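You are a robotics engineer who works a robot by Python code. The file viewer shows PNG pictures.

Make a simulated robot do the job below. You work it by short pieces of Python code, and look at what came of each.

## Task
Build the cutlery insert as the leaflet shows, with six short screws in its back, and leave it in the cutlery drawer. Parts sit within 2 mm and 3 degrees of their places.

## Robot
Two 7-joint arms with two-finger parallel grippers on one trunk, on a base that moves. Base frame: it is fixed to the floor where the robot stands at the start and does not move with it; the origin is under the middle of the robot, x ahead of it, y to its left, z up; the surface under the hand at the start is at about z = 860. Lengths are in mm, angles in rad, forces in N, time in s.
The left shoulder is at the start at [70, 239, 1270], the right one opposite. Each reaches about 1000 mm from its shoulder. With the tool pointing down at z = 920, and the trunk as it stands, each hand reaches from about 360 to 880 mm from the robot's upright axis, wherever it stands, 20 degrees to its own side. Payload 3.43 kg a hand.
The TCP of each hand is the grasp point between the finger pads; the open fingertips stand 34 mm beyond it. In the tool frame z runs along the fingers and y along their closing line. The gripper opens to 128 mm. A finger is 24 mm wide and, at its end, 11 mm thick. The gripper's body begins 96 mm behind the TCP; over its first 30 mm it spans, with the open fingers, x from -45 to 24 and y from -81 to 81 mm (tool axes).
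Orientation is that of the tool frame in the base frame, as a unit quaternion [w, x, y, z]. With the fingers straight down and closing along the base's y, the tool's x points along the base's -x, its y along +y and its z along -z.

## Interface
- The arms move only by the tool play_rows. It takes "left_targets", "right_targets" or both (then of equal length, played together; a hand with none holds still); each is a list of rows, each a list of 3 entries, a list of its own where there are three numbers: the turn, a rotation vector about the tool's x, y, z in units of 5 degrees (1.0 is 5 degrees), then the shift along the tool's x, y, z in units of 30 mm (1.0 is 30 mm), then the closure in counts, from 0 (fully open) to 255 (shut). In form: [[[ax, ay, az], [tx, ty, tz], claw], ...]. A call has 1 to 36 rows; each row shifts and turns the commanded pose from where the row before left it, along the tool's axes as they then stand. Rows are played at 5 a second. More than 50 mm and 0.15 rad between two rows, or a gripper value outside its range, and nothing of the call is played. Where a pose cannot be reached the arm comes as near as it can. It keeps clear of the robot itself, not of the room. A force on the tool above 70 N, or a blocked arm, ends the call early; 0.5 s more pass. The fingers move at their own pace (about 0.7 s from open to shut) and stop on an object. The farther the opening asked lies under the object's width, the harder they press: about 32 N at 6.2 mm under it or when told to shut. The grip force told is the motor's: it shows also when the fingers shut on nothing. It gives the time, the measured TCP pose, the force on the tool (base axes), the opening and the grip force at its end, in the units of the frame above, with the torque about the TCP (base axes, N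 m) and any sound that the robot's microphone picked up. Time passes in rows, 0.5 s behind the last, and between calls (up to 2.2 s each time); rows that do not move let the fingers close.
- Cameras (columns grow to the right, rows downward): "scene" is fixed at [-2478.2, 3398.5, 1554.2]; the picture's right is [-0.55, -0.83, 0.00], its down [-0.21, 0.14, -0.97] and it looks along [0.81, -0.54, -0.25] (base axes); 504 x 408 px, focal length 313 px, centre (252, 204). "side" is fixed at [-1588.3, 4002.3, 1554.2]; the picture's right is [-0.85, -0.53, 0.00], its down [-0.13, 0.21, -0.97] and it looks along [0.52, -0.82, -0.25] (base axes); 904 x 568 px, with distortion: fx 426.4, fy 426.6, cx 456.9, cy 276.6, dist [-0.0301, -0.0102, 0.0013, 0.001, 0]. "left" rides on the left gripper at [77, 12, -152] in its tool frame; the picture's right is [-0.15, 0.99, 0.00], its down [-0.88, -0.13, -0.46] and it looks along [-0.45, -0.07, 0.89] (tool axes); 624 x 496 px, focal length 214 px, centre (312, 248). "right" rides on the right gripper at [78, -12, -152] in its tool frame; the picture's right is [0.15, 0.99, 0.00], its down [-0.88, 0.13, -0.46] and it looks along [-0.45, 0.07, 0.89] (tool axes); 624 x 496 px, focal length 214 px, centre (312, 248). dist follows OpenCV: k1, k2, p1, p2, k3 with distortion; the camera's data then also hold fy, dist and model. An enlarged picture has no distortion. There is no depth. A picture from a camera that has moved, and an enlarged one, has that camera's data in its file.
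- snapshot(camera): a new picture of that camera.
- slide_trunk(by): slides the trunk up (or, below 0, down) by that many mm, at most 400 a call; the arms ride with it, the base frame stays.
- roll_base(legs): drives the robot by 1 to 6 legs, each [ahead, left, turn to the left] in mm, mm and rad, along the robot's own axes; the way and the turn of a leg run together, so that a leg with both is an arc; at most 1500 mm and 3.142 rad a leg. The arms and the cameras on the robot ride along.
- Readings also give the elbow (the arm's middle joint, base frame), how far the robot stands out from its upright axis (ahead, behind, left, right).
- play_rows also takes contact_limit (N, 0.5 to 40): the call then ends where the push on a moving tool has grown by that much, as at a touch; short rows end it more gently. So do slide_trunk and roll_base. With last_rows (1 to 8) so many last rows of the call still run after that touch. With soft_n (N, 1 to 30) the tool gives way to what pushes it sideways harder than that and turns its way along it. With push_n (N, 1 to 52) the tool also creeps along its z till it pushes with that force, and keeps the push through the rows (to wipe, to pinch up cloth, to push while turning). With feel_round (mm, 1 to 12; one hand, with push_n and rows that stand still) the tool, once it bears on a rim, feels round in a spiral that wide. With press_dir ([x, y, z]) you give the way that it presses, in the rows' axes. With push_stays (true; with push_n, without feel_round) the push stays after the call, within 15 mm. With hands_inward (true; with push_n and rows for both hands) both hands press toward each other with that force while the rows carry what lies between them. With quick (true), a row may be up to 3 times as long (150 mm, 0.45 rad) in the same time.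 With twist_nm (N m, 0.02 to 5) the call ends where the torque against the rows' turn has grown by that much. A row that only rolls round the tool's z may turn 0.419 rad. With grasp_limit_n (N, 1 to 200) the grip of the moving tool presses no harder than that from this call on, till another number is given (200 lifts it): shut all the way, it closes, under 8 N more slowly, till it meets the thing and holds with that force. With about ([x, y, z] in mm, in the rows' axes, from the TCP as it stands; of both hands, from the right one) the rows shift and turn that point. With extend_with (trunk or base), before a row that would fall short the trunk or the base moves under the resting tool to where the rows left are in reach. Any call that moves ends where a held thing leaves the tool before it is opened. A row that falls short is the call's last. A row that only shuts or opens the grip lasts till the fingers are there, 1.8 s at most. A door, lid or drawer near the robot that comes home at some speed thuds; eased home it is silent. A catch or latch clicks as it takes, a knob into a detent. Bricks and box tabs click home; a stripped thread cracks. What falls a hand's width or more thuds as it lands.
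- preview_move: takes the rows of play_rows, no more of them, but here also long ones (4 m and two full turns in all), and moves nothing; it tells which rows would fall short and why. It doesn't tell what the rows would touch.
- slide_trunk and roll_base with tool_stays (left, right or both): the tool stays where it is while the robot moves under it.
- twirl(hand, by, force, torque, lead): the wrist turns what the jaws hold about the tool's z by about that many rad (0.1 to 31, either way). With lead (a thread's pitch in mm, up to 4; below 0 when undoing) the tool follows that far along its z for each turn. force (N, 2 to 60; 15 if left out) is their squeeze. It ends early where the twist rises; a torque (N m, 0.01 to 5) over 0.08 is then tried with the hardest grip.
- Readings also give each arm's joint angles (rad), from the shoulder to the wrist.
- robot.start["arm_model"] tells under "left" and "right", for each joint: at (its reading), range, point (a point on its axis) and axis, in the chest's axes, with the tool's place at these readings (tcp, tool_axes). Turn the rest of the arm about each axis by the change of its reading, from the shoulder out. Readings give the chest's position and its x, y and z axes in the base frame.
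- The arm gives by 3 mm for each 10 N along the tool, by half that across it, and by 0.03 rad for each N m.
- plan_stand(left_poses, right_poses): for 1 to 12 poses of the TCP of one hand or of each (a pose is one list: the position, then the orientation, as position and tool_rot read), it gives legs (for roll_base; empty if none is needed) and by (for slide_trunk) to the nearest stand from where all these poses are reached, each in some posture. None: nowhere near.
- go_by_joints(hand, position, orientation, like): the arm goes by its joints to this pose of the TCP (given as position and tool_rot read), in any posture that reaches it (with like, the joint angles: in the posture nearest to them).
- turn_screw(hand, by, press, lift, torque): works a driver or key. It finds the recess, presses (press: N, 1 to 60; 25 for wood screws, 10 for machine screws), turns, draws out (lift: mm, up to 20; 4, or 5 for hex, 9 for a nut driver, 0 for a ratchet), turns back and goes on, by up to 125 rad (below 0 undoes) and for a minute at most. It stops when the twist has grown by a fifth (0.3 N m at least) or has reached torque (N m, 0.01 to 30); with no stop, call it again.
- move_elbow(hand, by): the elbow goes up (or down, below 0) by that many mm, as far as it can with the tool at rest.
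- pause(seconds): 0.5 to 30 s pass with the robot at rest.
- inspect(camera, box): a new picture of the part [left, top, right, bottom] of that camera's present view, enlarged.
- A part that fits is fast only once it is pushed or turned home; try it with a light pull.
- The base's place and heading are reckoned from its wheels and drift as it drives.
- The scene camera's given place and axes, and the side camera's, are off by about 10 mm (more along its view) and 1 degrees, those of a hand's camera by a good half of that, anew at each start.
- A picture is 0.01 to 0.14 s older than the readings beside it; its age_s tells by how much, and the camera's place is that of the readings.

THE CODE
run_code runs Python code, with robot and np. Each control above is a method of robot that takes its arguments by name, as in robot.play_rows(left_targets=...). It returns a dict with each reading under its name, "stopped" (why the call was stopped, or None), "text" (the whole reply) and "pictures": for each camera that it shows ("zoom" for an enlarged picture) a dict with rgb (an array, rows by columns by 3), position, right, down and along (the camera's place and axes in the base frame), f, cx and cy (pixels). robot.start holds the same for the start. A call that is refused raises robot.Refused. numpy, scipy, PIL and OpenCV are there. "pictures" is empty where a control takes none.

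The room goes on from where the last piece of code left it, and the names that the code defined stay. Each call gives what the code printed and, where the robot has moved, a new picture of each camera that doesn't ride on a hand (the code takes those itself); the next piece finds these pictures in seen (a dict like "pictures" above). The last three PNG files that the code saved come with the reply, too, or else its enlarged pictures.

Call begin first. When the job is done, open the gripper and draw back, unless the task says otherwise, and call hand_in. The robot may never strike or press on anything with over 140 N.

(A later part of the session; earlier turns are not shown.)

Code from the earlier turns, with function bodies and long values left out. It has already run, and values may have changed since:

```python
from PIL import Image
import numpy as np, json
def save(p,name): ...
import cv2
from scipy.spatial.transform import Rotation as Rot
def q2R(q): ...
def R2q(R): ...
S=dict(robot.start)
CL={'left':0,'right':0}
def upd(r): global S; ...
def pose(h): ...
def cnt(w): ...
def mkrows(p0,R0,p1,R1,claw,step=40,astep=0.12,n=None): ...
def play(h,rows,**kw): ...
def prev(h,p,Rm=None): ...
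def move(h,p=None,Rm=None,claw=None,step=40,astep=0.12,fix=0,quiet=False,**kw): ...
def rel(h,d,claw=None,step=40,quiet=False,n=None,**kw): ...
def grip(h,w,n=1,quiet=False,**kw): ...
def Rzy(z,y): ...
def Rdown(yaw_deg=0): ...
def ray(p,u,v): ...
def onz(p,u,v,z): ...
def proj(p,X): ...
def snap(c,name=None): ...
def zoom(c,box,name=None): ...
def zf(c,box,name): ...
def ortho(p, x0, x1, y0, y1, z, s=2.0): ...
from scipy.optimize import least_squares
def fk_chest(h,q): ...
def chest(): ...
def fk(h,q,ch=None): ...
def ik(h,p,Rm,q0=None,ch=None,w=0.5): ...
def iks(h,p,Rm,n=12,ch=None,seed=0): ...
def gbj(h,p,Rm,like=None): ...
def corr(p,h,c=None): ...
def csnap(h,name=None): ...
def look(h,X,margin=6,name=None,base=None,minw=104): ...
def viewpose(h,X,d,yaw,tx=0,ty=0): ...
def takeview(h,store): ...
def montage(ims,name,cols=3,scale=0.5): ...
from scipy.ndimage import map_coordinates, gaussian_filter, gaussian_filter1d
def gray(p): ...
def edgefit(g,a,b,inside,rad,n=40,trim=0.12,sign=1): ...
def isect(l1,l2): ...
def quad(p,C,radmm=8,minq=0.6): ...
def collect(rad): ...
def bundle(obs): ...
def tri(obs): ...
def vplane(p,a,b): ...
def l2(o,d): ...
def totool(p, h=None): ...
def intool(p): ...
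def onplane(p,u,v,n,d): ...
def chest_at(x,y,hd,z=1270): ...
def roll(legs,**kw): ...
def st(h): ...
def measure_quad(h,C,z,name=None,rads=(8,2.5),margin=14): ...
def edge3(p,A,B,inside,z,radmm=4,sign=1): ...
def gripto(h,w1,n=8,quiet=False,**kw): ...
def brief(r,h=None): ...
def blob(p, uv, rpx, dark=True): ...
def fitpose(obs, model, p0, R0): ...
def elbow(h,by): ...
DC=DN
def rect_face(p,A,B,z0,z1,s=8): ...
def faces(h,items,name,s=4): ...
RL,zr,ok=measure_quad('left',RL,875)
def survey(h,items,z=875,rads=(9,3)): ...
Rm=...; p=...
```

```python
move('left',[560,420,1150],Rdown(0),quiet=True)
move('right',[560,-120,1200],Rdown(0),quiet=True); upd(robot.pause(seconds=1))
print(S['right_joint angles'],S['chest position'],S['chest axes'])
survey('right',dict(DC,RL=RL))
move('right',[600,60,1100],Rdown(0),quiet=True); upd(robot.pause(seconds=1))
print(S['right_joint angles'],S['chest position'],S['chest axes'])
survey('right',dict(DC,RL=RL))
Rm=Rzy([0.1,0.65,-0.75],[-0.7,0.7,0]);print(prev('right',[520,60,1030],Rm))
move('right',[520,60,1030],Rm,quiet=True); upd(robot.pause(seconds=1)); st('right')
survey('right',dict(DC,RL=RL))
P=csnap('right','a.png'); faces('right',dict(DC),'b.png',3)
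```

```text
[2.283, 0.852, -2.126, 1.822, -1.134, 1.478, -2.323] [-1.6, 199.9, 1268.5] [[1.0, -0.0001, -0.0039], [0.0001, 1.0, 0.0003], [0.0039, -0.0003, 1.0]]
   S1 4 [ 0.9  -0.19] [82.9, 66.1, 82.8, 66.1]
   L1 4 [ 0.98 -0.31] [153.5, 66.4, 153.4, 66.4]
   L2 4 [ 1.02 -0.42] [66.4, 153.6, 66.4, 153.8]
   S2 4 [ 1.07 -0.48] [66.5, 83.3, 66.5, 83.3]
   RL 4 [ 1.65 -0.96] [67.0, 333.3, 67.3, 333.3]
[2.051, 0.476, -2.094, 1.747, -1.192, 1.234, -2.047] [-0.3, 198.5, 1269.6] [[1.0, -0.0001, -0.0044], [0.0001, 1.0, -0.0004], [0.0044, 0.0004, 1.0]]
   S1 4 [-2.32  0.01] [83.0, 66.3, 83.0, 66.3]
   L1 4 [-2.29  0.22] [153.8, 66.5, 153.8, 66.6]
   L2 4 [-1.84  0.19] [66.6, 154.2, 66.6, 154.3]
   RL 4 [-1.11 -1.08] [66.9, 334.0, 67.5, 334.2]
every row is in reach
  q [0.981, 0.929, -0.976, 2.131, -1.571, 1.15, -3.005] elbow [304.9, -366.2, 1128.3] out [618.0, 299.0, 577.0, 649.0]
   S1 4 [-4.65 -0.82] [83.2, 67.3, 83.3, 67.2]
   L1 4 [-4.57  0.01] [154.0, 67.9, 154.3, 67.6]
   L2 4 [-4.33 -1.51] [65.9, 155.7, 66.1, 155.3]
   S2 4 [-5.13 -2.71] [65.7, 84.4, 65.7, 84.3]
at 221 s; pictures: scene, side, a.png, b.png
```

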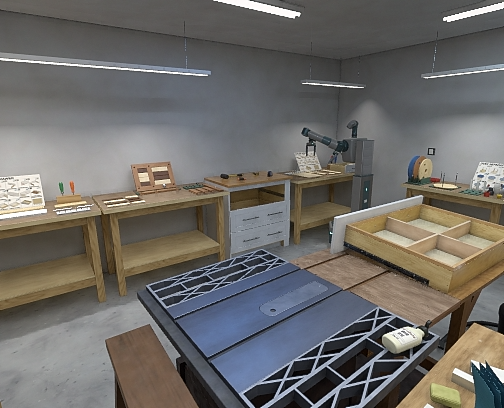

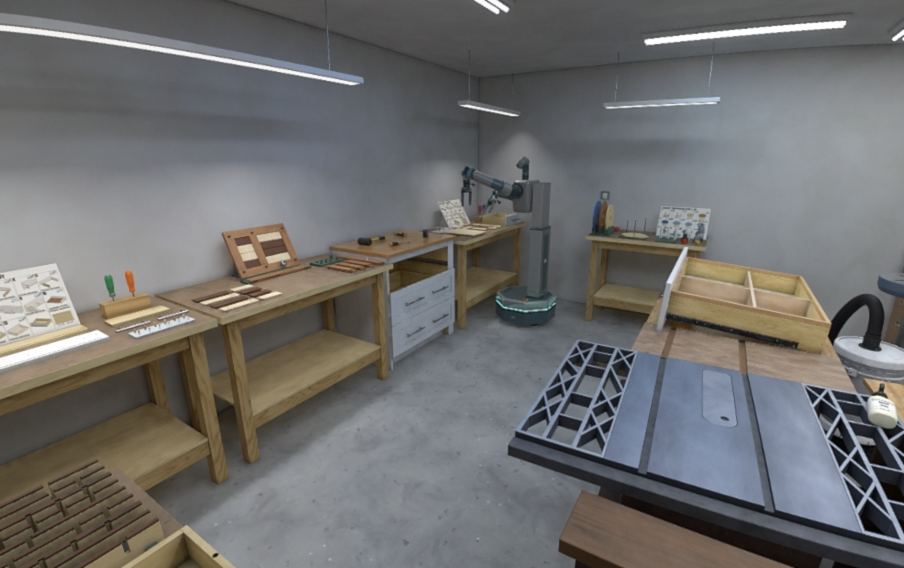

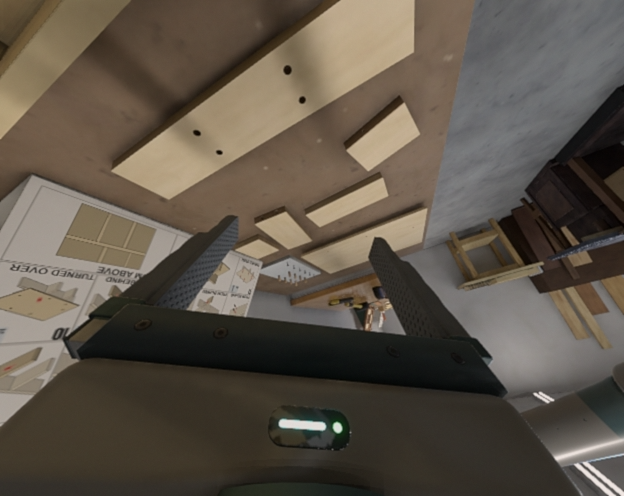

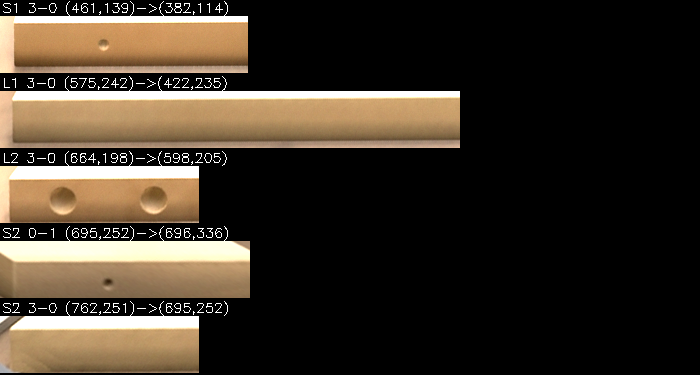

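```python
move('right',[560,20,1150],Rdown(0),quiet=True); move('right',[580,-170,1220],Rdown(0),quiet=True); st('right')
print(prev('left',[750,600,915],Rdown(0)))
move('left',[770,600,1000],Rdown(0)); st('left'); upd(robot.pause(seconds=1))
PT1=csnap('left','a.png')
ZT1=look('left',np.array([[700,500,870],[795,690,870],[795,500,900],[700,690,870]]),6,'b.png')
```

```text
q [1.899, 0.96, -1.546, 1.693, -1.342, 1.834, -2.377] elbow [319.9, -372.8, 1362.4] out [643.0, 299.0, 577.0, 647.0]
every row is in reach
t=228.3 stop=None
 left p=[769.8, 602.4, 1001.1] z=[-0.006, 0.002, -1.0] y=[0.004, 1.0, 0.002] F=[0.6, 0.3, 0.6] T=[-0.02, 0.04, 0.03] w=128.1 g=0.1
  q [1.682, 0.581, -2.002, 0.873, 1.883, -1.354, 0.234] elbow [435.4, 650.3, 1303.7] out [825.0, 299.0, 529.0, 647.0]
at 229 s; pictures: scene, side, a.png, b.png
```

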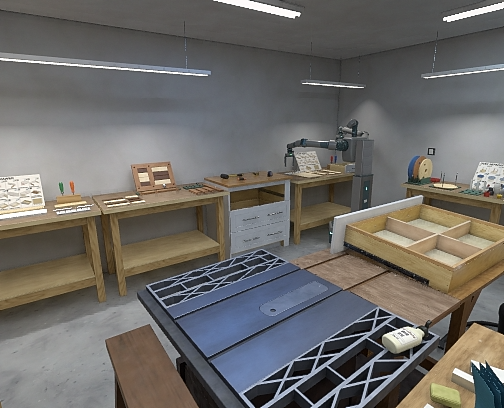

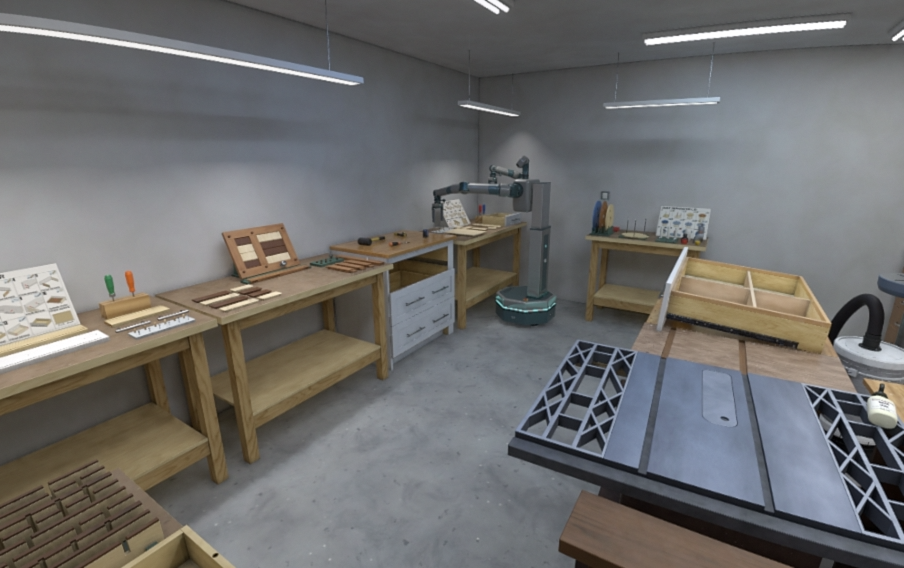

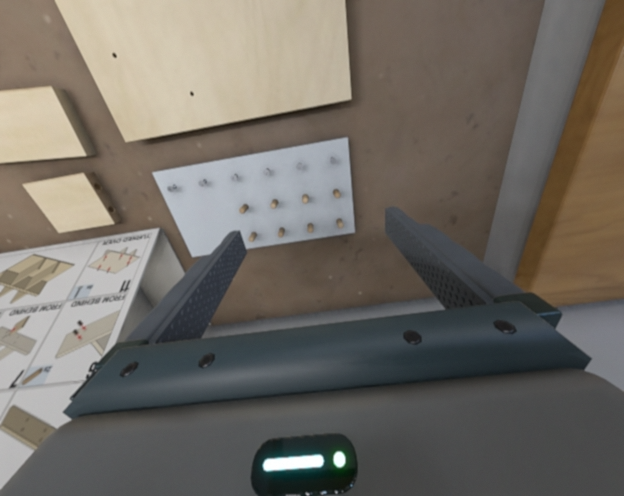

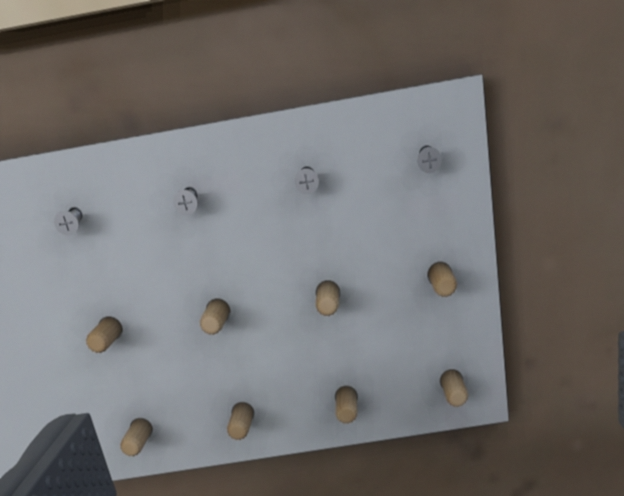

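```python
Rm=Rzy([0.62,0,-0.78],[0,1,0]); print(prev('left',[720,590,975],Rm))
move('left',[720,590,975],Rm); st('left'); upd(robot.pause(seconds=1))
PT2=csnap('left','a.png')
ZT2=look('left',np.array([[700,500,870],[795,640,870],[795,500,900],[700,640,870]]),6,'b.png')
```

```text
every row is in reach
t=231.1 stop=None
 left p=[720.1, 589.4, 975.9] z=[0.623, 0.005, -0.782] y=[-0.008, 1.0, -0.001] F=[-0.4, 0.1, -1.5] T=[-0.03, 0.0, 0.01] w=128.1 g=0.0
  q [1.7, 0.99, -2.068, 1.773, 0.89, -0.777, 1.171] elbow [318.7, 781.4, 1294.9] out [758.0, 299.0, 666.0, 646.0]
at 232 s; pictures: scene, side, a.png, b.png
```

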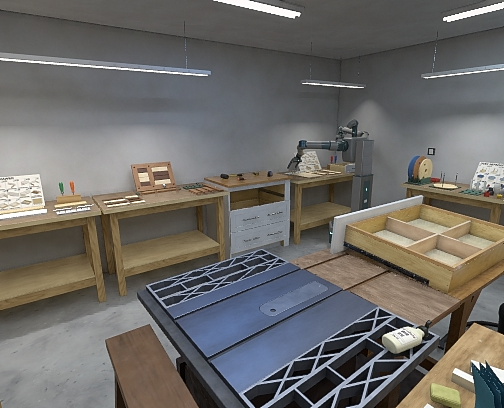

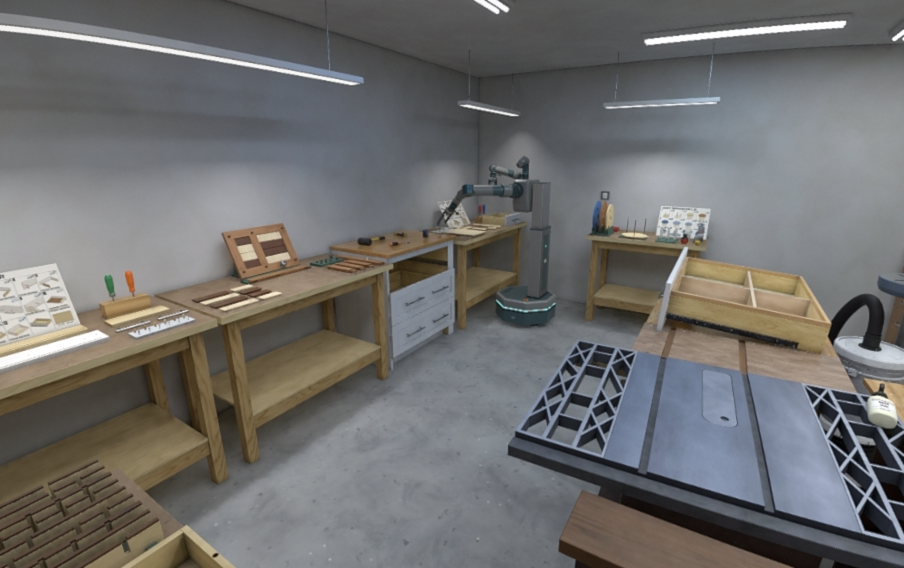

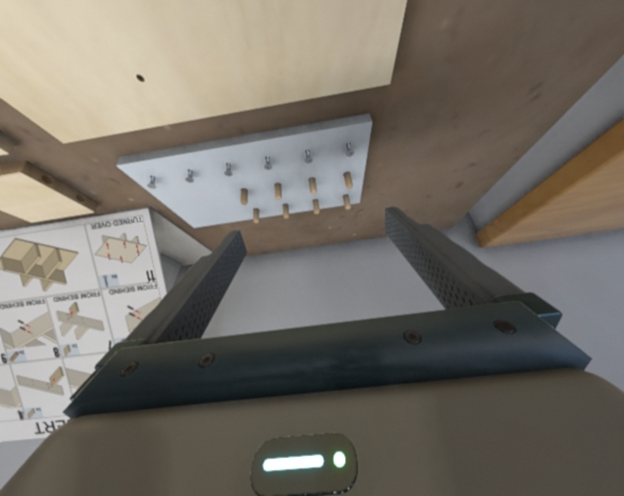

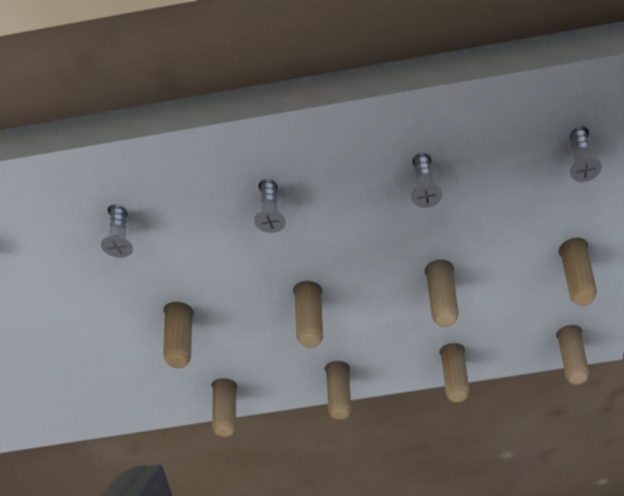

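```python
dt1=[(97,342),(211,323),(327,305),(444,286),(131,445),(237,429),(346,413),(457,396)]
dt2=[(177,360),(310,340),(446,319),(583,297),(223,430),(339,412),(457,396),(577,377)]
DW=[]
for a,b in zip(dt1,dt2):
    Xd,e=tri([(ZT1,a),(ZT2,b)]); DW.append(Xd); print('dowel',Xd,e)
for a,b in zip([(66,223),(185,203),(307,181),(429,160)],[(117,247),(270,222),(427,197),(586,170)]): print('screw',tri([(ZT1,a),(ZT2,b)]))
print('tray',tri([(ZT1,(483,75)),(PT2,(372.5,121))]),tri([(PT1,(153,173)),(PT2,(117.5,165))]))
print('panel',tri([(PT1,(351.5,100)),(PT2,(390.5,83))]),tri([(PT1,(127,141)),(PT2,(63,143))]))
print('hole',onz(ZT2,309,291,868),onz(ZT2,422,160,868))
o=ZT2['position']; print(27/ZT2['f']*((DW[1]-o)@ZT2['along']),31/ZT2['f']*((np.array([715,540,883])-o)@ZT2['along']))
```

```text
dowel [760.77 512.46 890.28] [0.54, 0.54]
dowel [760.87 553.08 890.98] [0.49, 0.49]
dowel [761.58 593.45 891.02] [0.65, 0.65]
dowel [761.99 633.42 890.97] [0.8, 0.8]
dowel [800.35 512.25 890.92] [0.27, 0.27]
dowel [800.93 552.4  890.81] [0.49, 0.49]
dowel [801.27 592.77 891.72] [0.48, 0.48]
dowel [801.81 633.11 891.45] [0.58, 0.58]
screw (array([721.77, 512.57, 882.6 ]), [0.66, 0.66])
screw (array([722.38, 553.14, 882.67]), [0.63, 0.63])
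screw (array([722.46, 593.98, 883.49]), [0.54, 0.54])
screw (array([722.9 , 634.03, 883.42]), [0.77, 0.77])
tray (array([701.92, 655.28, 871.45]), [0.75, 0.75]) (array([700.05, 410.96, 869.32]), [1.09, 1.09])
panel (array([667.07, 661.08, 881.1 ]), [0.94, 0.94]) (array([662.81, 408.18, 882.8 ]), [0.18, 0.18])
hole [766.03 552.89 868.  ] [724.63 594.49 868.  ]
7.96120067119398 7.726101493916378
at 232 s; pictures: none, as the robot has not moved
```

```python
def cyl_pts(x,y,z0,z1,r=4,ch=1.0):
    a=np.linspace(0,2*np.pi,32,endpoint=False); P=[]
    for zz,rr in((z0,r),(z1-ch,r),(z1,r-ch)): P.append(np.c_[x+rr*np.cos(a),y+rr*np.sin(a),np.full(32,zz)])
    return np.vstack(P)
def hull_centroid(uv):
    hu=cv2.convexHull(uv.astype(np.float32)); m=cv2.moments(hu); return np.array([m['m10'],m['m01']])/m['m00'],m['m00'],hu
def find_dowel(p,X0,z0=870,z1=891):
    im=cv2.GaussianBlur(p['rgb'],(0,0),1).astype(float); m=((im[...,0]-im[...,2])/(im.sum(2)+1)>0.06).astype(np.uint8)
    n,lab,stt,cen=cv2.connectedComponentsWithStats(m)
    c0,a0,_=hull_centroid(proj(p,cyl_pts(X0[0],X0[1],z0,z1)))
    cand=[i for i in range(1,n) if 0.5*a0<stt[i,4]<1.8*a0]
    i=min(cand,key=lambda i:np.linalg.norm(cen[i]-c0)); c=cen[i]+.5
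    s=least_squares(lambda x:hull_centroid(proj(p,cyl_pts(x[0],x[1],z0,z1)))[0]-c,X0[:2],diff_step=1e-3)
    return s.x,stt[i,4]/a0
def mark(p,pts,name,col=(255,0,0),poly=None):
    im=np.ascontiguousarray(p['rgb']).copy()
    for u in np.atleast_2d(proj(p,np.array(pts,float))): cv2.circle(im,(int(round((u[0]-.5)*8)),int(round((u[1]-.5)*8))),8,col,-1,cv2.LINE_AA,3)
    Image.fromarray(im).save(name); return im
def settle(t=0.6): upd(robot.pause(seconds=t))
for d in DW: print(np.round(d),prev('left',[d[0],d[1],910],Rdown(0))[:90])
move('left',[761,512,940],Rdown(0),claw=cnt(24),fix=1); settle()
z=look('left',[[761,512,880]],4); xy,a=find_dowel(z,DW[0]); p0,R0=totool(z); print(xy,a,p0,xy-p0[:2])
mark(z,cyl_pts(*xy,870,891),'a.png');
```

```text
[761. 512. 890.] every row is in reach
[761. 553. 891.] every row is in reach
[762. 593. 891.] every row is in reach
[762. 633. 891.] every row is in reach
[800. 512. 891.] every row is in reach
[801. 552. 891.] every row is in reach
[801. 593. 892.] every row is in reach
[802. 633. 891.] left hand would fall short: row 5 (row 5: the arm is stretched; short by 5.0 mm and 0.017 
t=234.7 stop=None
 left p=[761.1, 510.6, 941.0] z=[-0.01, -0.002, -1.0] y=[0.006, 1.0, -0.002] F=[0.1, -0.4, 0.2] T=[-0.05, 0.03, 0.0] w=24.5 g=0.0
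[762.01 513.39] 0.9232095699709877 [760.44 511.47 940.19] [1.57 1.91]
at 235 s; pictures: scene, side, a.png
```

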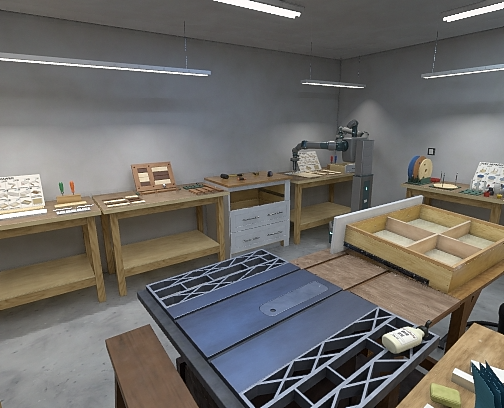

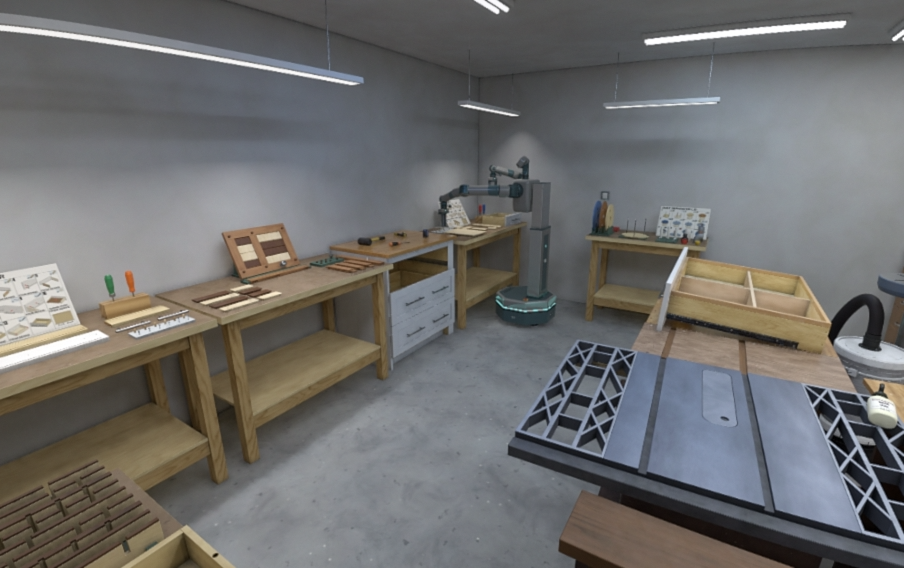

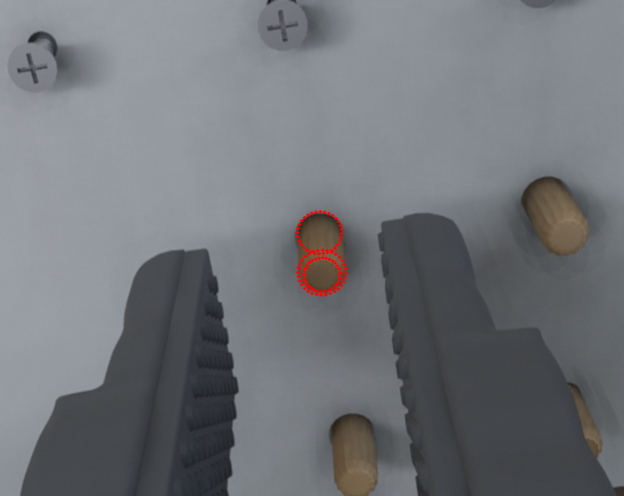

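```python
T=intool(z)
for uv in [(207,250),(382,221)]: print(onplane(T,*uv,[0,0,1],34),onplane(T,*uv,[1,0,0],12))
print(R0.T@(np.r_[xy,880]-p0))
```

```text
[ 10.97 -14.03  34.  ] [ 12.   -13.65  31.12]
[11.02 12.84 34.  ] [12.   12.8  31.26]
[-2.11  1.91 60.18]
at 235 s; pictures: none, as the robot has not moved
```

```python
def trel(h,d,w=(0,0,0),claw=None,step=40,astep=0.12,n=None,quiet=True,**kw):
    if claw is None: claw=CL[h]
    rows=mkrows(np.zeros(3),np.eye(3),np.array(d,float),Rot.from_rotvec(w).as_matrix(),claw,step,astep,n)
    r=play(h,rows,**kw)
    if not quiet: brief(r,h)
    return r
def align(h,Rm,n=1):
    for i in range(n):
        p=csnap(h); p0,R0=totool(p); w=Rot.from_matrix(R0.T@Rm).as_rotvec()
        if np.linalg.norm(w)>0.002: trel(h,[0,0,0],w)
w=Rot.from_matrix(R0.T@Rdown(0)).as_rotvec(); print(w)
d=R0.T@(np.r_[xy,910]+[-0.5,0.5,0]-p0); print(d)
trel('left',d,w,step=10,quiet=False); settle()
z=look('left',[[761,512,880]],4,'a.png'); xy,a=find_dowel(z,DW[0]); p0,R0=totool(z); print(xy,a,p0,R0.T@(np.r_[xy,880]-p0),R0[:,2])
```

```text
[ 0.   -0.01 -0.  ]
[-1.33  2.41 30.18]
t=236.8 stop=None
 left p=[761.3, 515.4, 908.2] z=[0.006, 0.0, -1.0] y=[-0.004, 1.0, -0.0] F=[-0.3, 1.0, 1.1] T=[-0.03, 0.01, 0.01] w=24.5 g=0.0
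[763.58 512.78] 0.9192275114942992 [762.36 514.51 908.63] [-1.07 -1.7  28.64] [ 0.01 -0.   -1.  ]
at 237 s; pictures: scene, side, a.png
```

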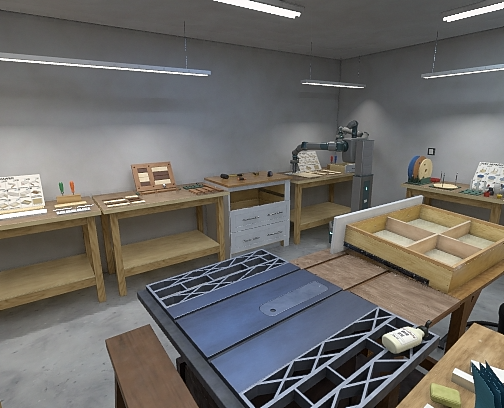

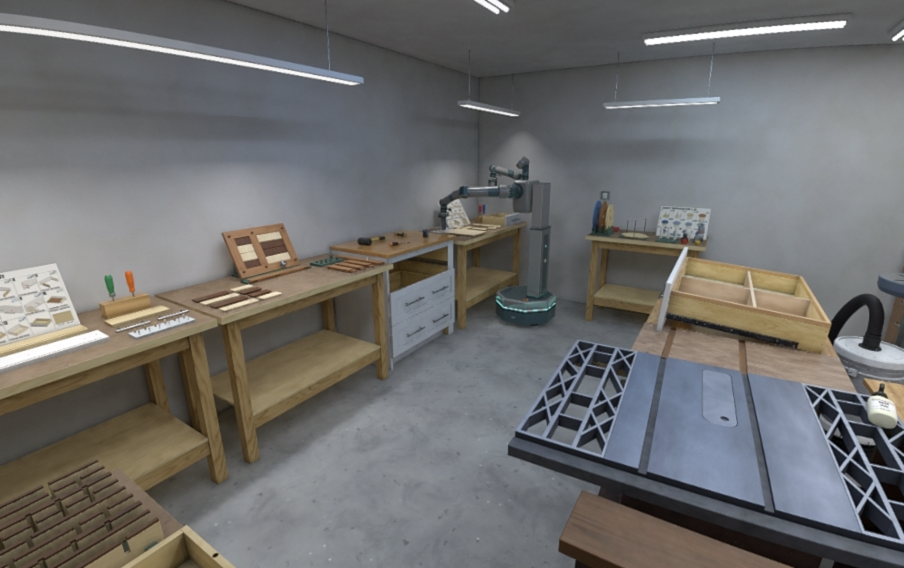

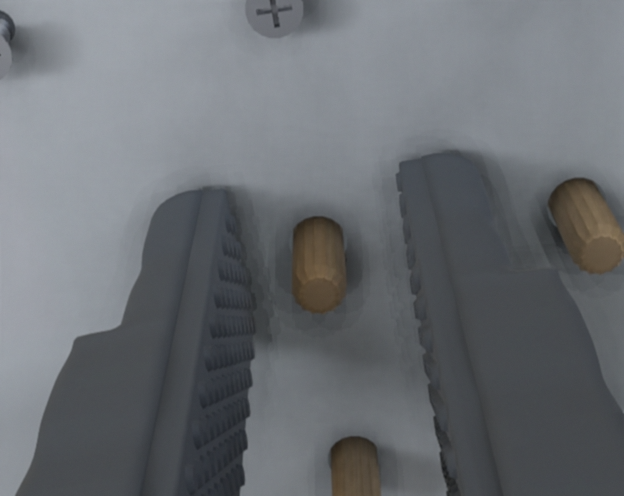

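```python
trel('left',[0,-1.0,-0.8]); settle()
z=look('left',[[761,512,880]],4); xy,a=find_dowel(z,DW[0]); p0,R0=totool(z); print(xy,a,p0,R0.T@(np.r_[xy,880]-p0),R0[:,2])
gripto('left',9,4,quiet=True); gripto('left',0,3)
z1=look('left',[[761,512,880]],4,'a.png'); print(totool(z1))
r=rel('left',[0,0,16],step=2,contact_limit=15)
r=rel('left',[0,0,30],step=10); settle()
def tipzoom(h,name=None,zt=45,half=52):
    b=csnap(h); T=intool(b); c=proj(T,[0,0,zt]); hh=half*496/624
    return corr(zoom(h,[c[0]-half,c[1]-hh,c[0]+half,c[1]+hh],name),h)
z2=tipzoom('left','b.png')
```

```text
[763.75 512.72] 0.9276955428030405 [762.63 512.25 910.06] [-0.91  0.47 30.07] [ 0.01 -0.   -1.  ]
t=242.7 stop=None
 left p=[760.1, 513.4, 909.6] z=[0.004, 0.0, -1.0] y=[-0.004, 1.0, -0.0] F=[0.6, 1.0, -0.1] T=[0.0, -0.01, -0.03] w=6.4 g=27.8
 extra {'left_mean force': [0.13, 0.02, 0.1], 'right_mean force': [0.17, 0.19, 0.2]}
(array([760.6 , 513.58, 909.85]), array([[-1., -0.,  0.],
       [-0.,  1., -0.],
       [-0., -0., -1.]]))
t=244.8 stop=None
 left p=[761.7, 514.6, 925.5] z=[0.004, 0.0, -1.0] y=[-0.004, 1.0, -0.0] F=[0.6, -0.2, -0.5] T=[-0.01, 0.01, 0.0] w=6.4 g=27.5
t=246.0 stop=None
 left p=[759.4, 515.8, 955.4] z=[0.004, 0.0, -1.0] y=[-0.004, 1.0, -0.0] F=[-0.2, -0.7, 0.8] T=[0.0, 0.0, 0.0] w=6.4 g=26.6
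at 247 s; pictures: scene, side, a.png, b.png
```

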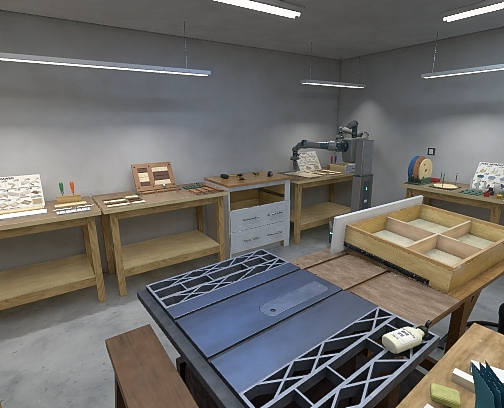

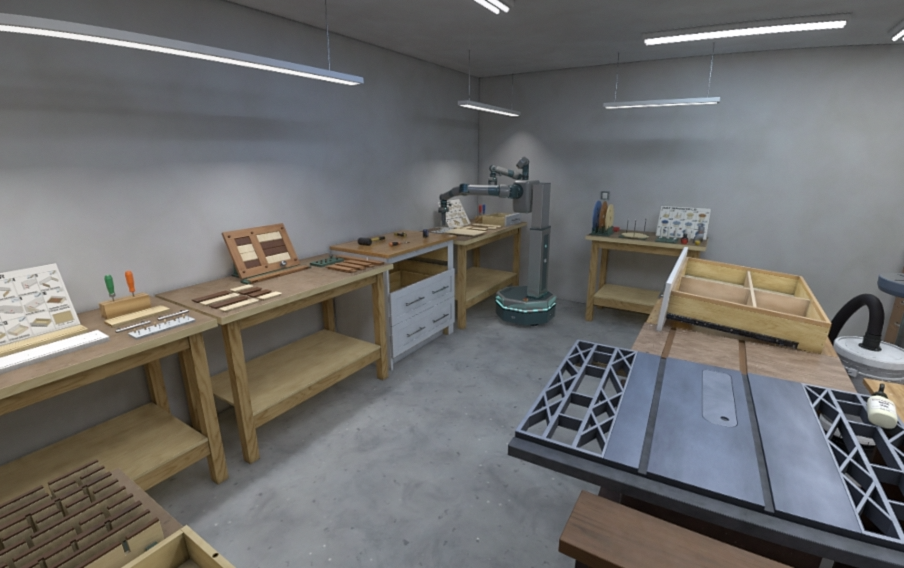

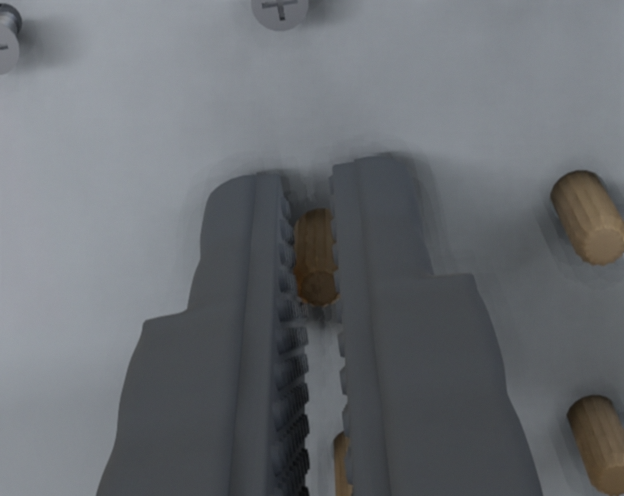

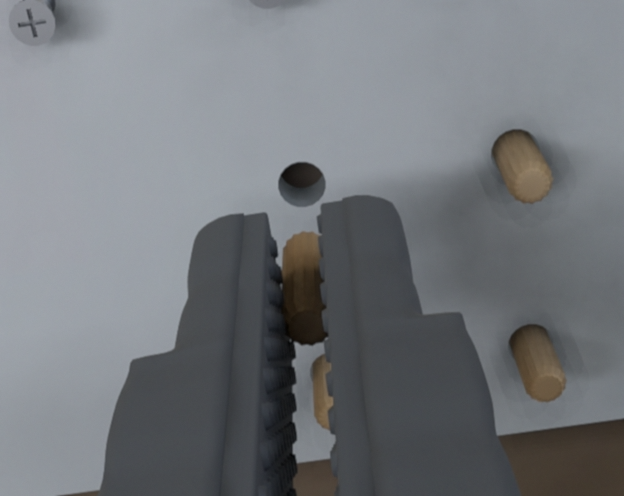

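```python
def dowel_model(x,y,zt,L=30,r=4,ch=1.0):
    a=np.linspace(0,2*np.pi,32,endpoint=False); P=[]
    for zz,rr in((zt-L,r-ch),(zt-L+ch,r),(zt-ch,r),(zt,r-ch)): P.append(np.c_[x+rr*np.cos(a),y+rr*np.sin(a),np.full(32,zz)])
    return np.vstack(P)
def held_dowel(z,zt=50):
    T=intool(z); im=cv2.GaussianBlur(z['rgb'],(0,0),1).astype(float); m=((im[...,0]-im[...,2])/(im.sum(2)+1)>0.08).astype(np.uint8)
    n,lab,stt,cen=cv2.connectedComponentsWithStats(m); c=proj(T,[0,-0.5,zt-8]); i=lab[int(c[1]),int(c[0])]
    ys,xs=np.nonzero(lab==i); top=ys.min(); sel=(ys>top+6)&(ys<top+14); u=xs[sel].mean()+.5
    def f(x):
        uv=proj(T,dowel_model(x[0],x[1],zt)); j=uv[:,1].min(); ring=proj(T,[x[0],x[1],zt-1])
        return [j-top,ring[0]-u]
    s=least_squares(f,[0,0],diff_step=1e-3,x_scale=1); s=least_squares(f,s.x+.1,diff_step=1e-2)
    return np.r_[s.x,zt]
TIP=held_dowel(z2); print(TIP)
mark(intool(z2),dowel_model(*TIP),'a.png')
RL=np.array([[370.09,0.53,875],[704.84,-3.73,875],[705.32,63.97,875],[370.77,67.61,875]])
def railholes(RL,s):  # s: mm from the far (+x) end
    e=(RL[1]+RL[2])/2; n=(RL[0]+RL[3])/2; t=(n-e)/np.linalg.norm(n-e); w=np.cross([0,0,1],t); w=w*np.sign(w[1])
    return np.array([e+t*s-w*15.15,e+t*s+w*15.15])
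H1=railholes(RL,112); print(H1)
move('left',[700,480,1020],Rdown(0),quiet=True)
move('left',[H1[0,0],H1[0,1]+60,1000],Rdown(0),quiet=True)
move('left',[H1[0,0],H1[0,1],875+50+20],Rdown(0),fix=1); settle()
z=tipzoom('left','b.png',60); print(totool(z))
```

```text
[-2.73 -1.5  50.  ]
[[592.91  16.29 875.  ]
 [593.27  46.59 875.  ]]
t=252.4 stop=None
 left p=[594.1, 16.7, 943.5] z=[0.004, 0.0, -1.0] y=[-0.002, 1.0, -0.0] F=[0.0, 0.6, -0.2] T=[0.0, 0.01, 0.02] w=6.4 g=27.5
(array([593.71,  16.11, 945.65]), array([[-1., -0.,  0.],
       [-0.,  1., -0.],
       [-0., -0., -1.]]))
at 253 s; pictures: scene, side, a.png, b.png
```

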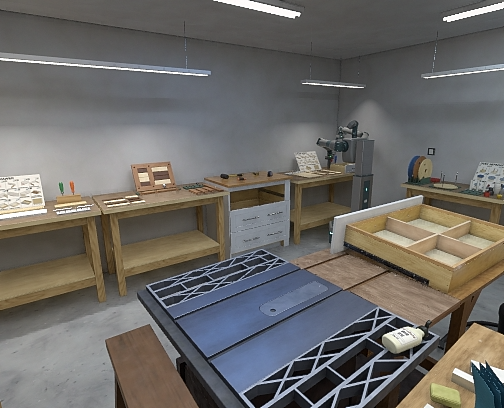

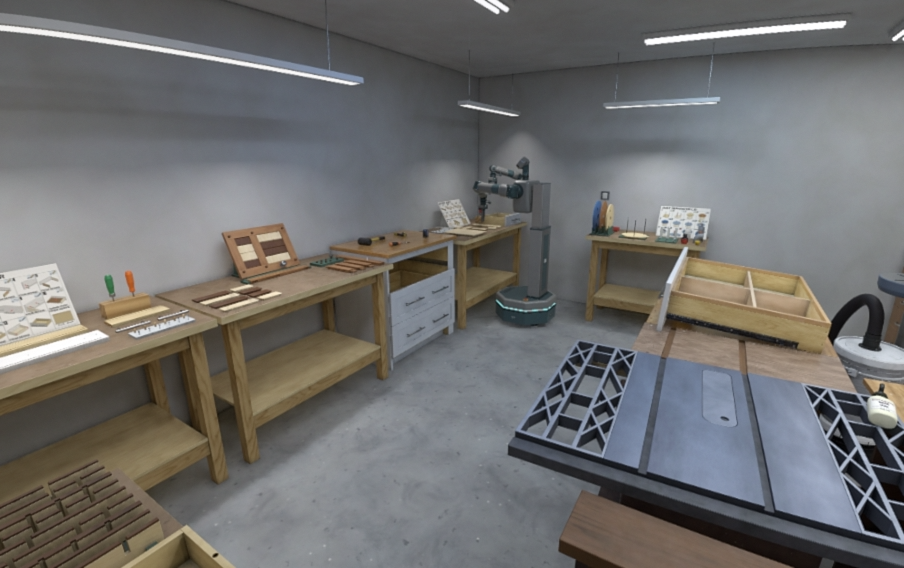

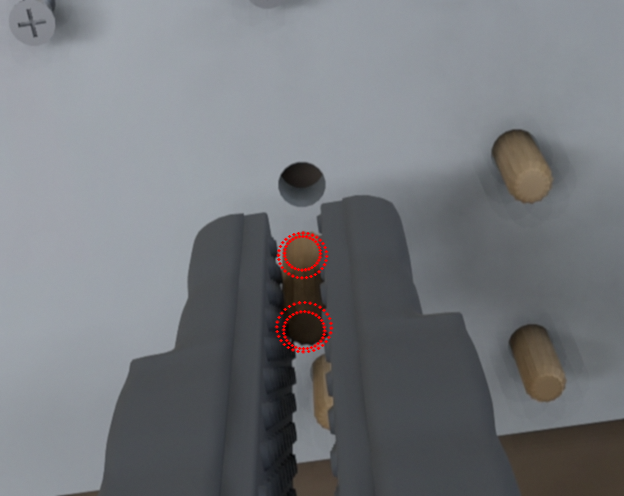

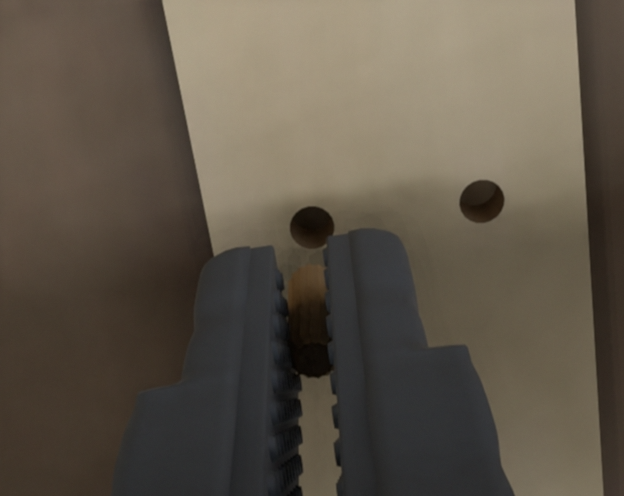

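```python
def hole_fit(p,X0,r=4.2):
    # fit the rim of a dark hole on a level face at height X0[2]
    g=gaussian_filter(gray(p),0.8); X0=np.array(X0,float)
    sc=p['f']/((X0-p['position'])@p['along'])
    # coarse: darkest disc within 9 mm
    c=proj(p,X0); R_=int(9*sc); x0,y0=max(0,int(c[0])-R_),max(0,int(c[1])-R_)
    k=int(r*sc*0.9); yy,xx=np.mgrid[-2*k:2*k+1,-2*k:2*k+1]; rr=np.hypot(xx,yy)
    ker=(rr<=k)/np.sum(rr<=k)-((rr>k*1.25)&(rr<k*1.7))/np.sum((rr>k*1.25)&(rr<k*1.7))
    f=cv2.filter2D(np.log(g+5),-1,ker)[y0:int(c[1])+R_,x0:int(c[0])+R_]; iy,ix=np.unravel_index(np.argmin(f),f.shape)
    X=onz(p,ix+x0+.5,iy+y0+.5,X0[2]); 
    for it in range(2):
        pts=[]; s=np.arange(r*0.55,r*1.45,r*0.0125)
        for a in np.linspace(0,2*np.pi,48,endpoint=False):
            dv=np.array([np.cos(a),np.sin(a),0]); uv=proj(p,X+s[:,None]*dv)
            pr=map_coordinates(g,[uv[:,1]-.5,uv[:,0]-.5],order=1,mode='nearest'); d=np.gradient(gaussian_filter1d(pr,2))
            i=np.argmax(d); pts.append((X+s[i]*dv)[:2])
        pts=np.array(pts)
        so=least_squares(lambda x:np.linalg.norm(pts-x[:2],axis=1)-x[2],np.r_[X[:2],r],loss='cauchy',f_scale=0.08)
        X=np.r_[so.x[:2],X0[2]]
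    return X,so.x[2],float(np.mean(np.abs(so.fun)<0.15))
p0,R0=totool(z)
hs=[hole_fit(z,hh) for hh in H1]; print(hs,np.linalg.norm(hs[0][0]-hs[1][0]))
TIP=np.array([-2.3,-0.8,50])
print('hole in tool',R0.T@(hs[0][0]-p0))
d=R0.T@(hs[0][0]+[0,0,8]-p0)-TIP; print(d)
trel('left',d,step=5); settle()
z=tipzoom('left','a.png',55); p0,R0=totool(z); h1=hole_fit(z,H1[1]); print(h1,R0.T@(h1[0]+hs[0][0]-hs[1][0]-p0)-TIP)
```

```text
[(array([593.89,  15.85, 875.  ]), np.float64(3.984016479066486), 0.9375), (array([594.1 ,  46.61, 875.  ]), np.float64(3.9874774072859873), 1.0)] 30.76011508944921
hole in tool [ 0.13 -0.2  70.65]
[ 2.39  0.59 12.65]
(array([593.38,  47.27, 875.  ]), np.float64(3.9776528859310276), 1.0) [-0.63 -0.08  7.29]
at 255 s; pictures: scene, side, a.png
```

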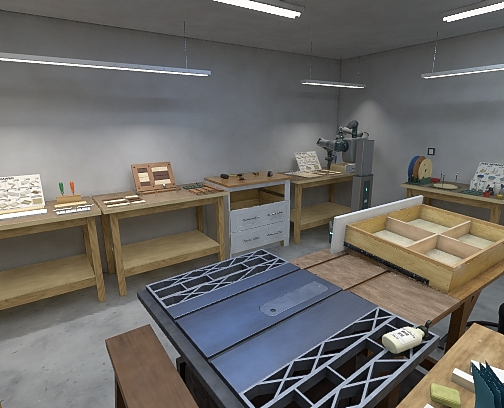

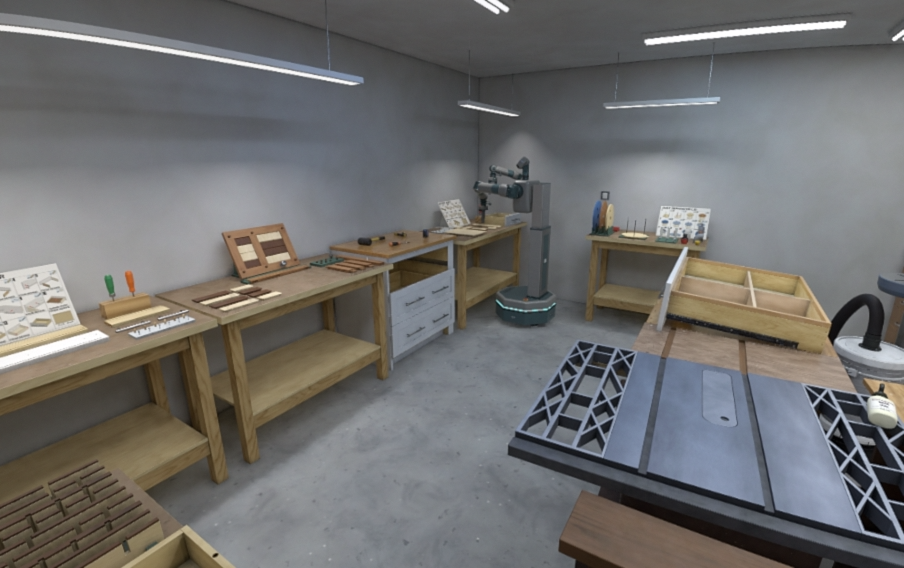

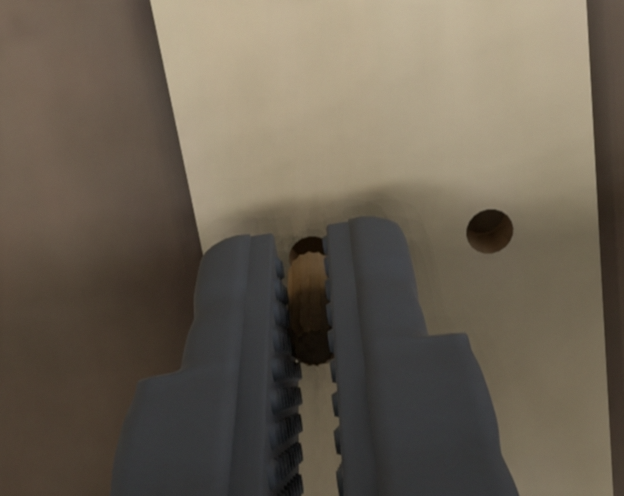

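```python
trel('left',[-0.4,0,2])
r=trel('left',[0,0,14],step=0.7,contact_limit=4,quiet=False); settle(); brief(S,'left')
z=tipzoom('left','a.png',50); print(totool(z)[0])
```

```text
t=258.9 stop=stopped in row 16 (left hand): the force on the tool changed by as much as was asked; the 
 left p=[591.1, 17.8, 920.7] z=[-0.0, 0.002, -1.0] y=[-0.002, 1.0, 0.002] F=[0.2, 0.0, 1.1] T=[-0.01, -0.05, -0.01] w=6.4 g=27.6
t=259.5 stop=None
 left p=[590.9, 17.8, 920.7] z=[-0.002, 0.002, -1.0] y=[-0.004, 1.0, 0.002] F=[0.7, -0.5, 0.6] T=[-0.03, -0.07, 0.03] w=6.4 g=27.7
 extra {'left_mean force': [0.93, 0.15, 0.17], 'right_mean force': [0.21, 0.0, 0.12]}
[589.38  17.26 921.78]
at 260 s; pictures: scene, side, a.png
```

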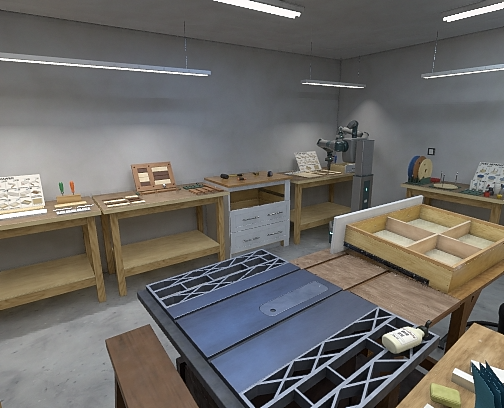

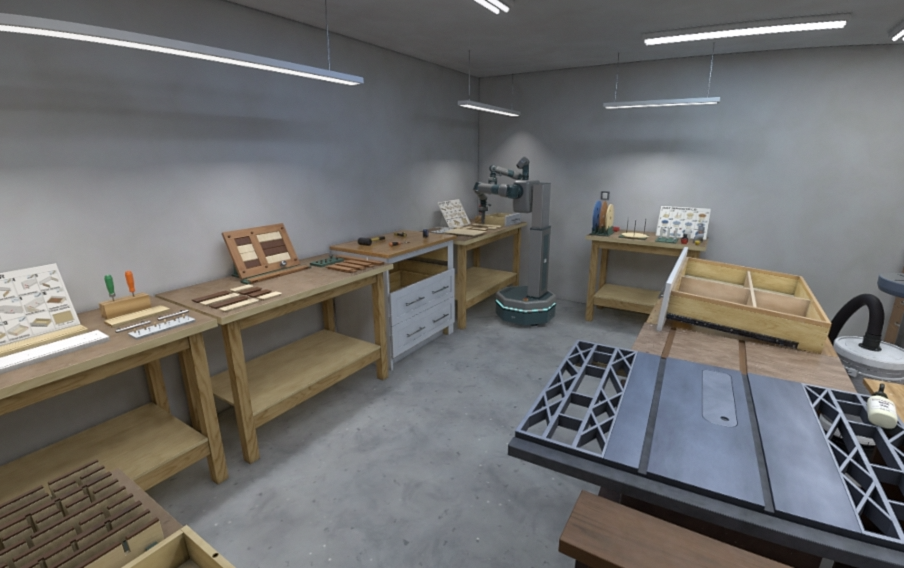

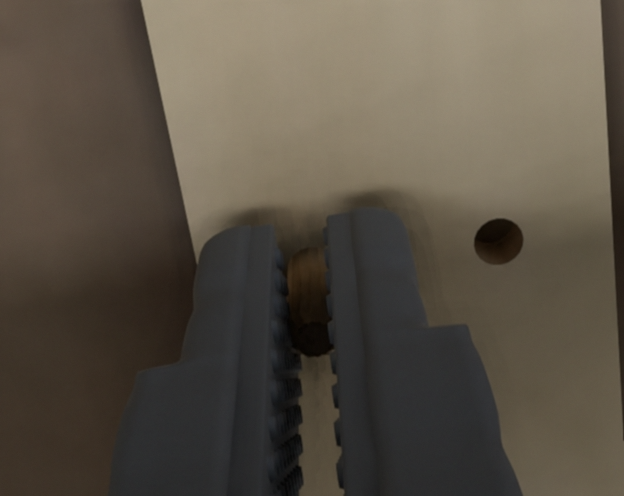

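```python
def push(h,F,n=10,quiet=False,**kw):
    r=play(h,[[[0,0,0],[0,0,0],CL[h]]]*n,push_n=F,**kw)
    if not quiet: brief(r,h)
    return r
r=push('left',12,8); r=push('left',20,8)
z=tipzoom('left','a.png',50); print(totool(z)[0])
```

```text
t=261.3 stop=None
 left p=[589.6, 18.1, 918.6] z=[0.0, 0.0, -1.0] y=[-0.004, 1.0, 0.0] F=[-0.6, -1.0, 10.9] T=[-0.08, 0.03, 0.03] w=6.4 g=27.6
 extra {'left_mean force': [-0.38, -1.02, 8.68], 'right_mean force': [-0.03, -0.11, -0.04]}
t=263.2 stop=None
 left p=[590.2, 17.0, 912.3] z=[0.0, 0.0, -1.0] y=[-0.004, 1.0, 0.0] F=[-0.3, 1.0, 16.3] T=[0.04, 0.01, -0.03] w=6.5 g=27.1
 extra {'left_mean force': [-0.87, -0.47, 15.14], 'right_mean force': [0.13, -0.05, 0.13]}
[590.21  17.53 913.31]
at 263 s; pictures: scene, side, a.png
```

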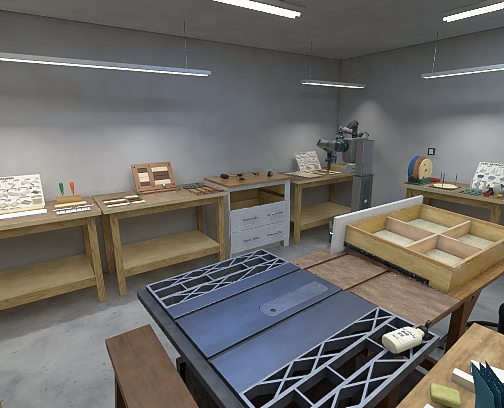

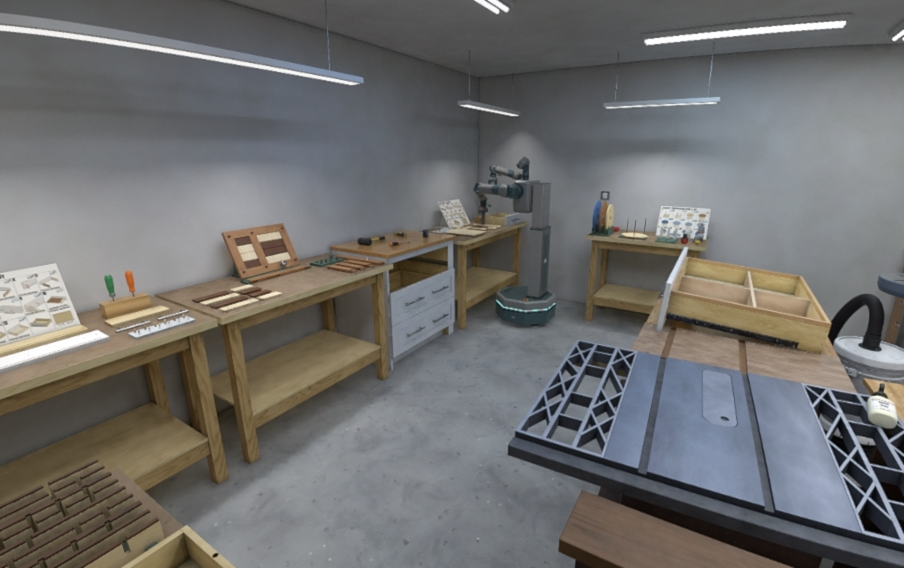

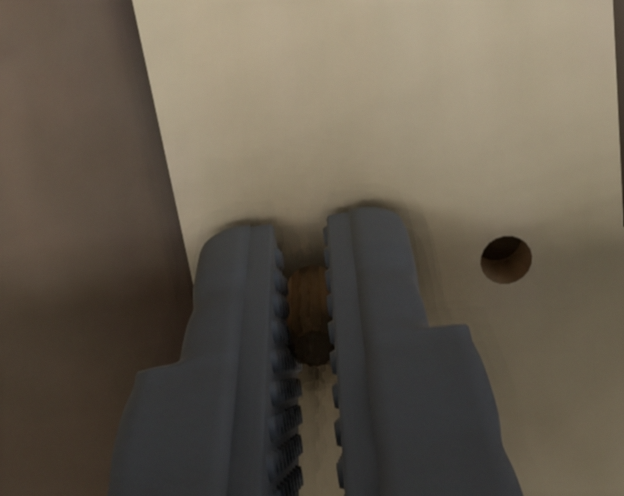

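```python
trel('left',[0,0,-3]); gripto('left',20,3,quiet=True)
trel('left',[0,0,-24]); settle()
z=tipzoom('left','a.png',50); print(totool(z)[0])
gripto('left',0,2,quiet=True)
trel('left',[-2,0,0])
r=trel('left',[0,0,16],step=1,contact_limit=3,quiet=False)
r=push('left',15,8); r=push('left',25,8); r=push('left',35,8)
```

```text
[590.09  17.44 931.06]
t=270.6 stop=stopped in row 5 (left hand): the force on the tool changed by as much as was asked; the c
 left p=[590.6, 18.1, 931.1] z=[0.002, 0.004, -1.0] y=[-0.004, 1.0, 0.004] F=[-0.8, 0.9, 1.2] T=[0.0, 0.0, 0.01] w=0.2 g=22.3
t=272.4 stop=None
 left p=[590.6, 18.0, 930.7] z=[0.002, 0.004, -1.0] y=[-0.004, 1.0, 0.004] F=[-1.4, 1.0, 13.1] T=[0.02, 0.05, 0.0] w=0.2 g=22.9
 extra {'left_mean force': [-2.25, 2.13, 13.48], 'right_mean force': [-0.13, -0.15, 0.26]}
t=274.2 stop=None
 left p=[591.7, 19.2, 928.2] z=[0.002, 0.0, -1.0] y=[-0.002, 1.0, -0.0] F=[-1.3, 3.0, 24.0] T=[0.06, 0.04, -0.01] w=0.2 g=22.3
 extra {'left_mean force': [-2.21, 2.76, 21.69], 'right_mean force': [0.0, 0.06, -0.07]}
t=276.1 stop=None
 left p=[591.7, 19.1, 928.1] z=[0.004, 0.0, -1.0] y=[-0.002, 1.0, -0.0] F=[-2.9, 3.9, 35.8] T=[0.12, 0.08, -0.03] w=0.2 g=22.6
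 extra {'left_mean force': [-3.03, 3.77, 33.52], 'right_mean force': [-0.11, 0.01, 0.05]}
at 276 s; pictures: scene, side, a.png
```

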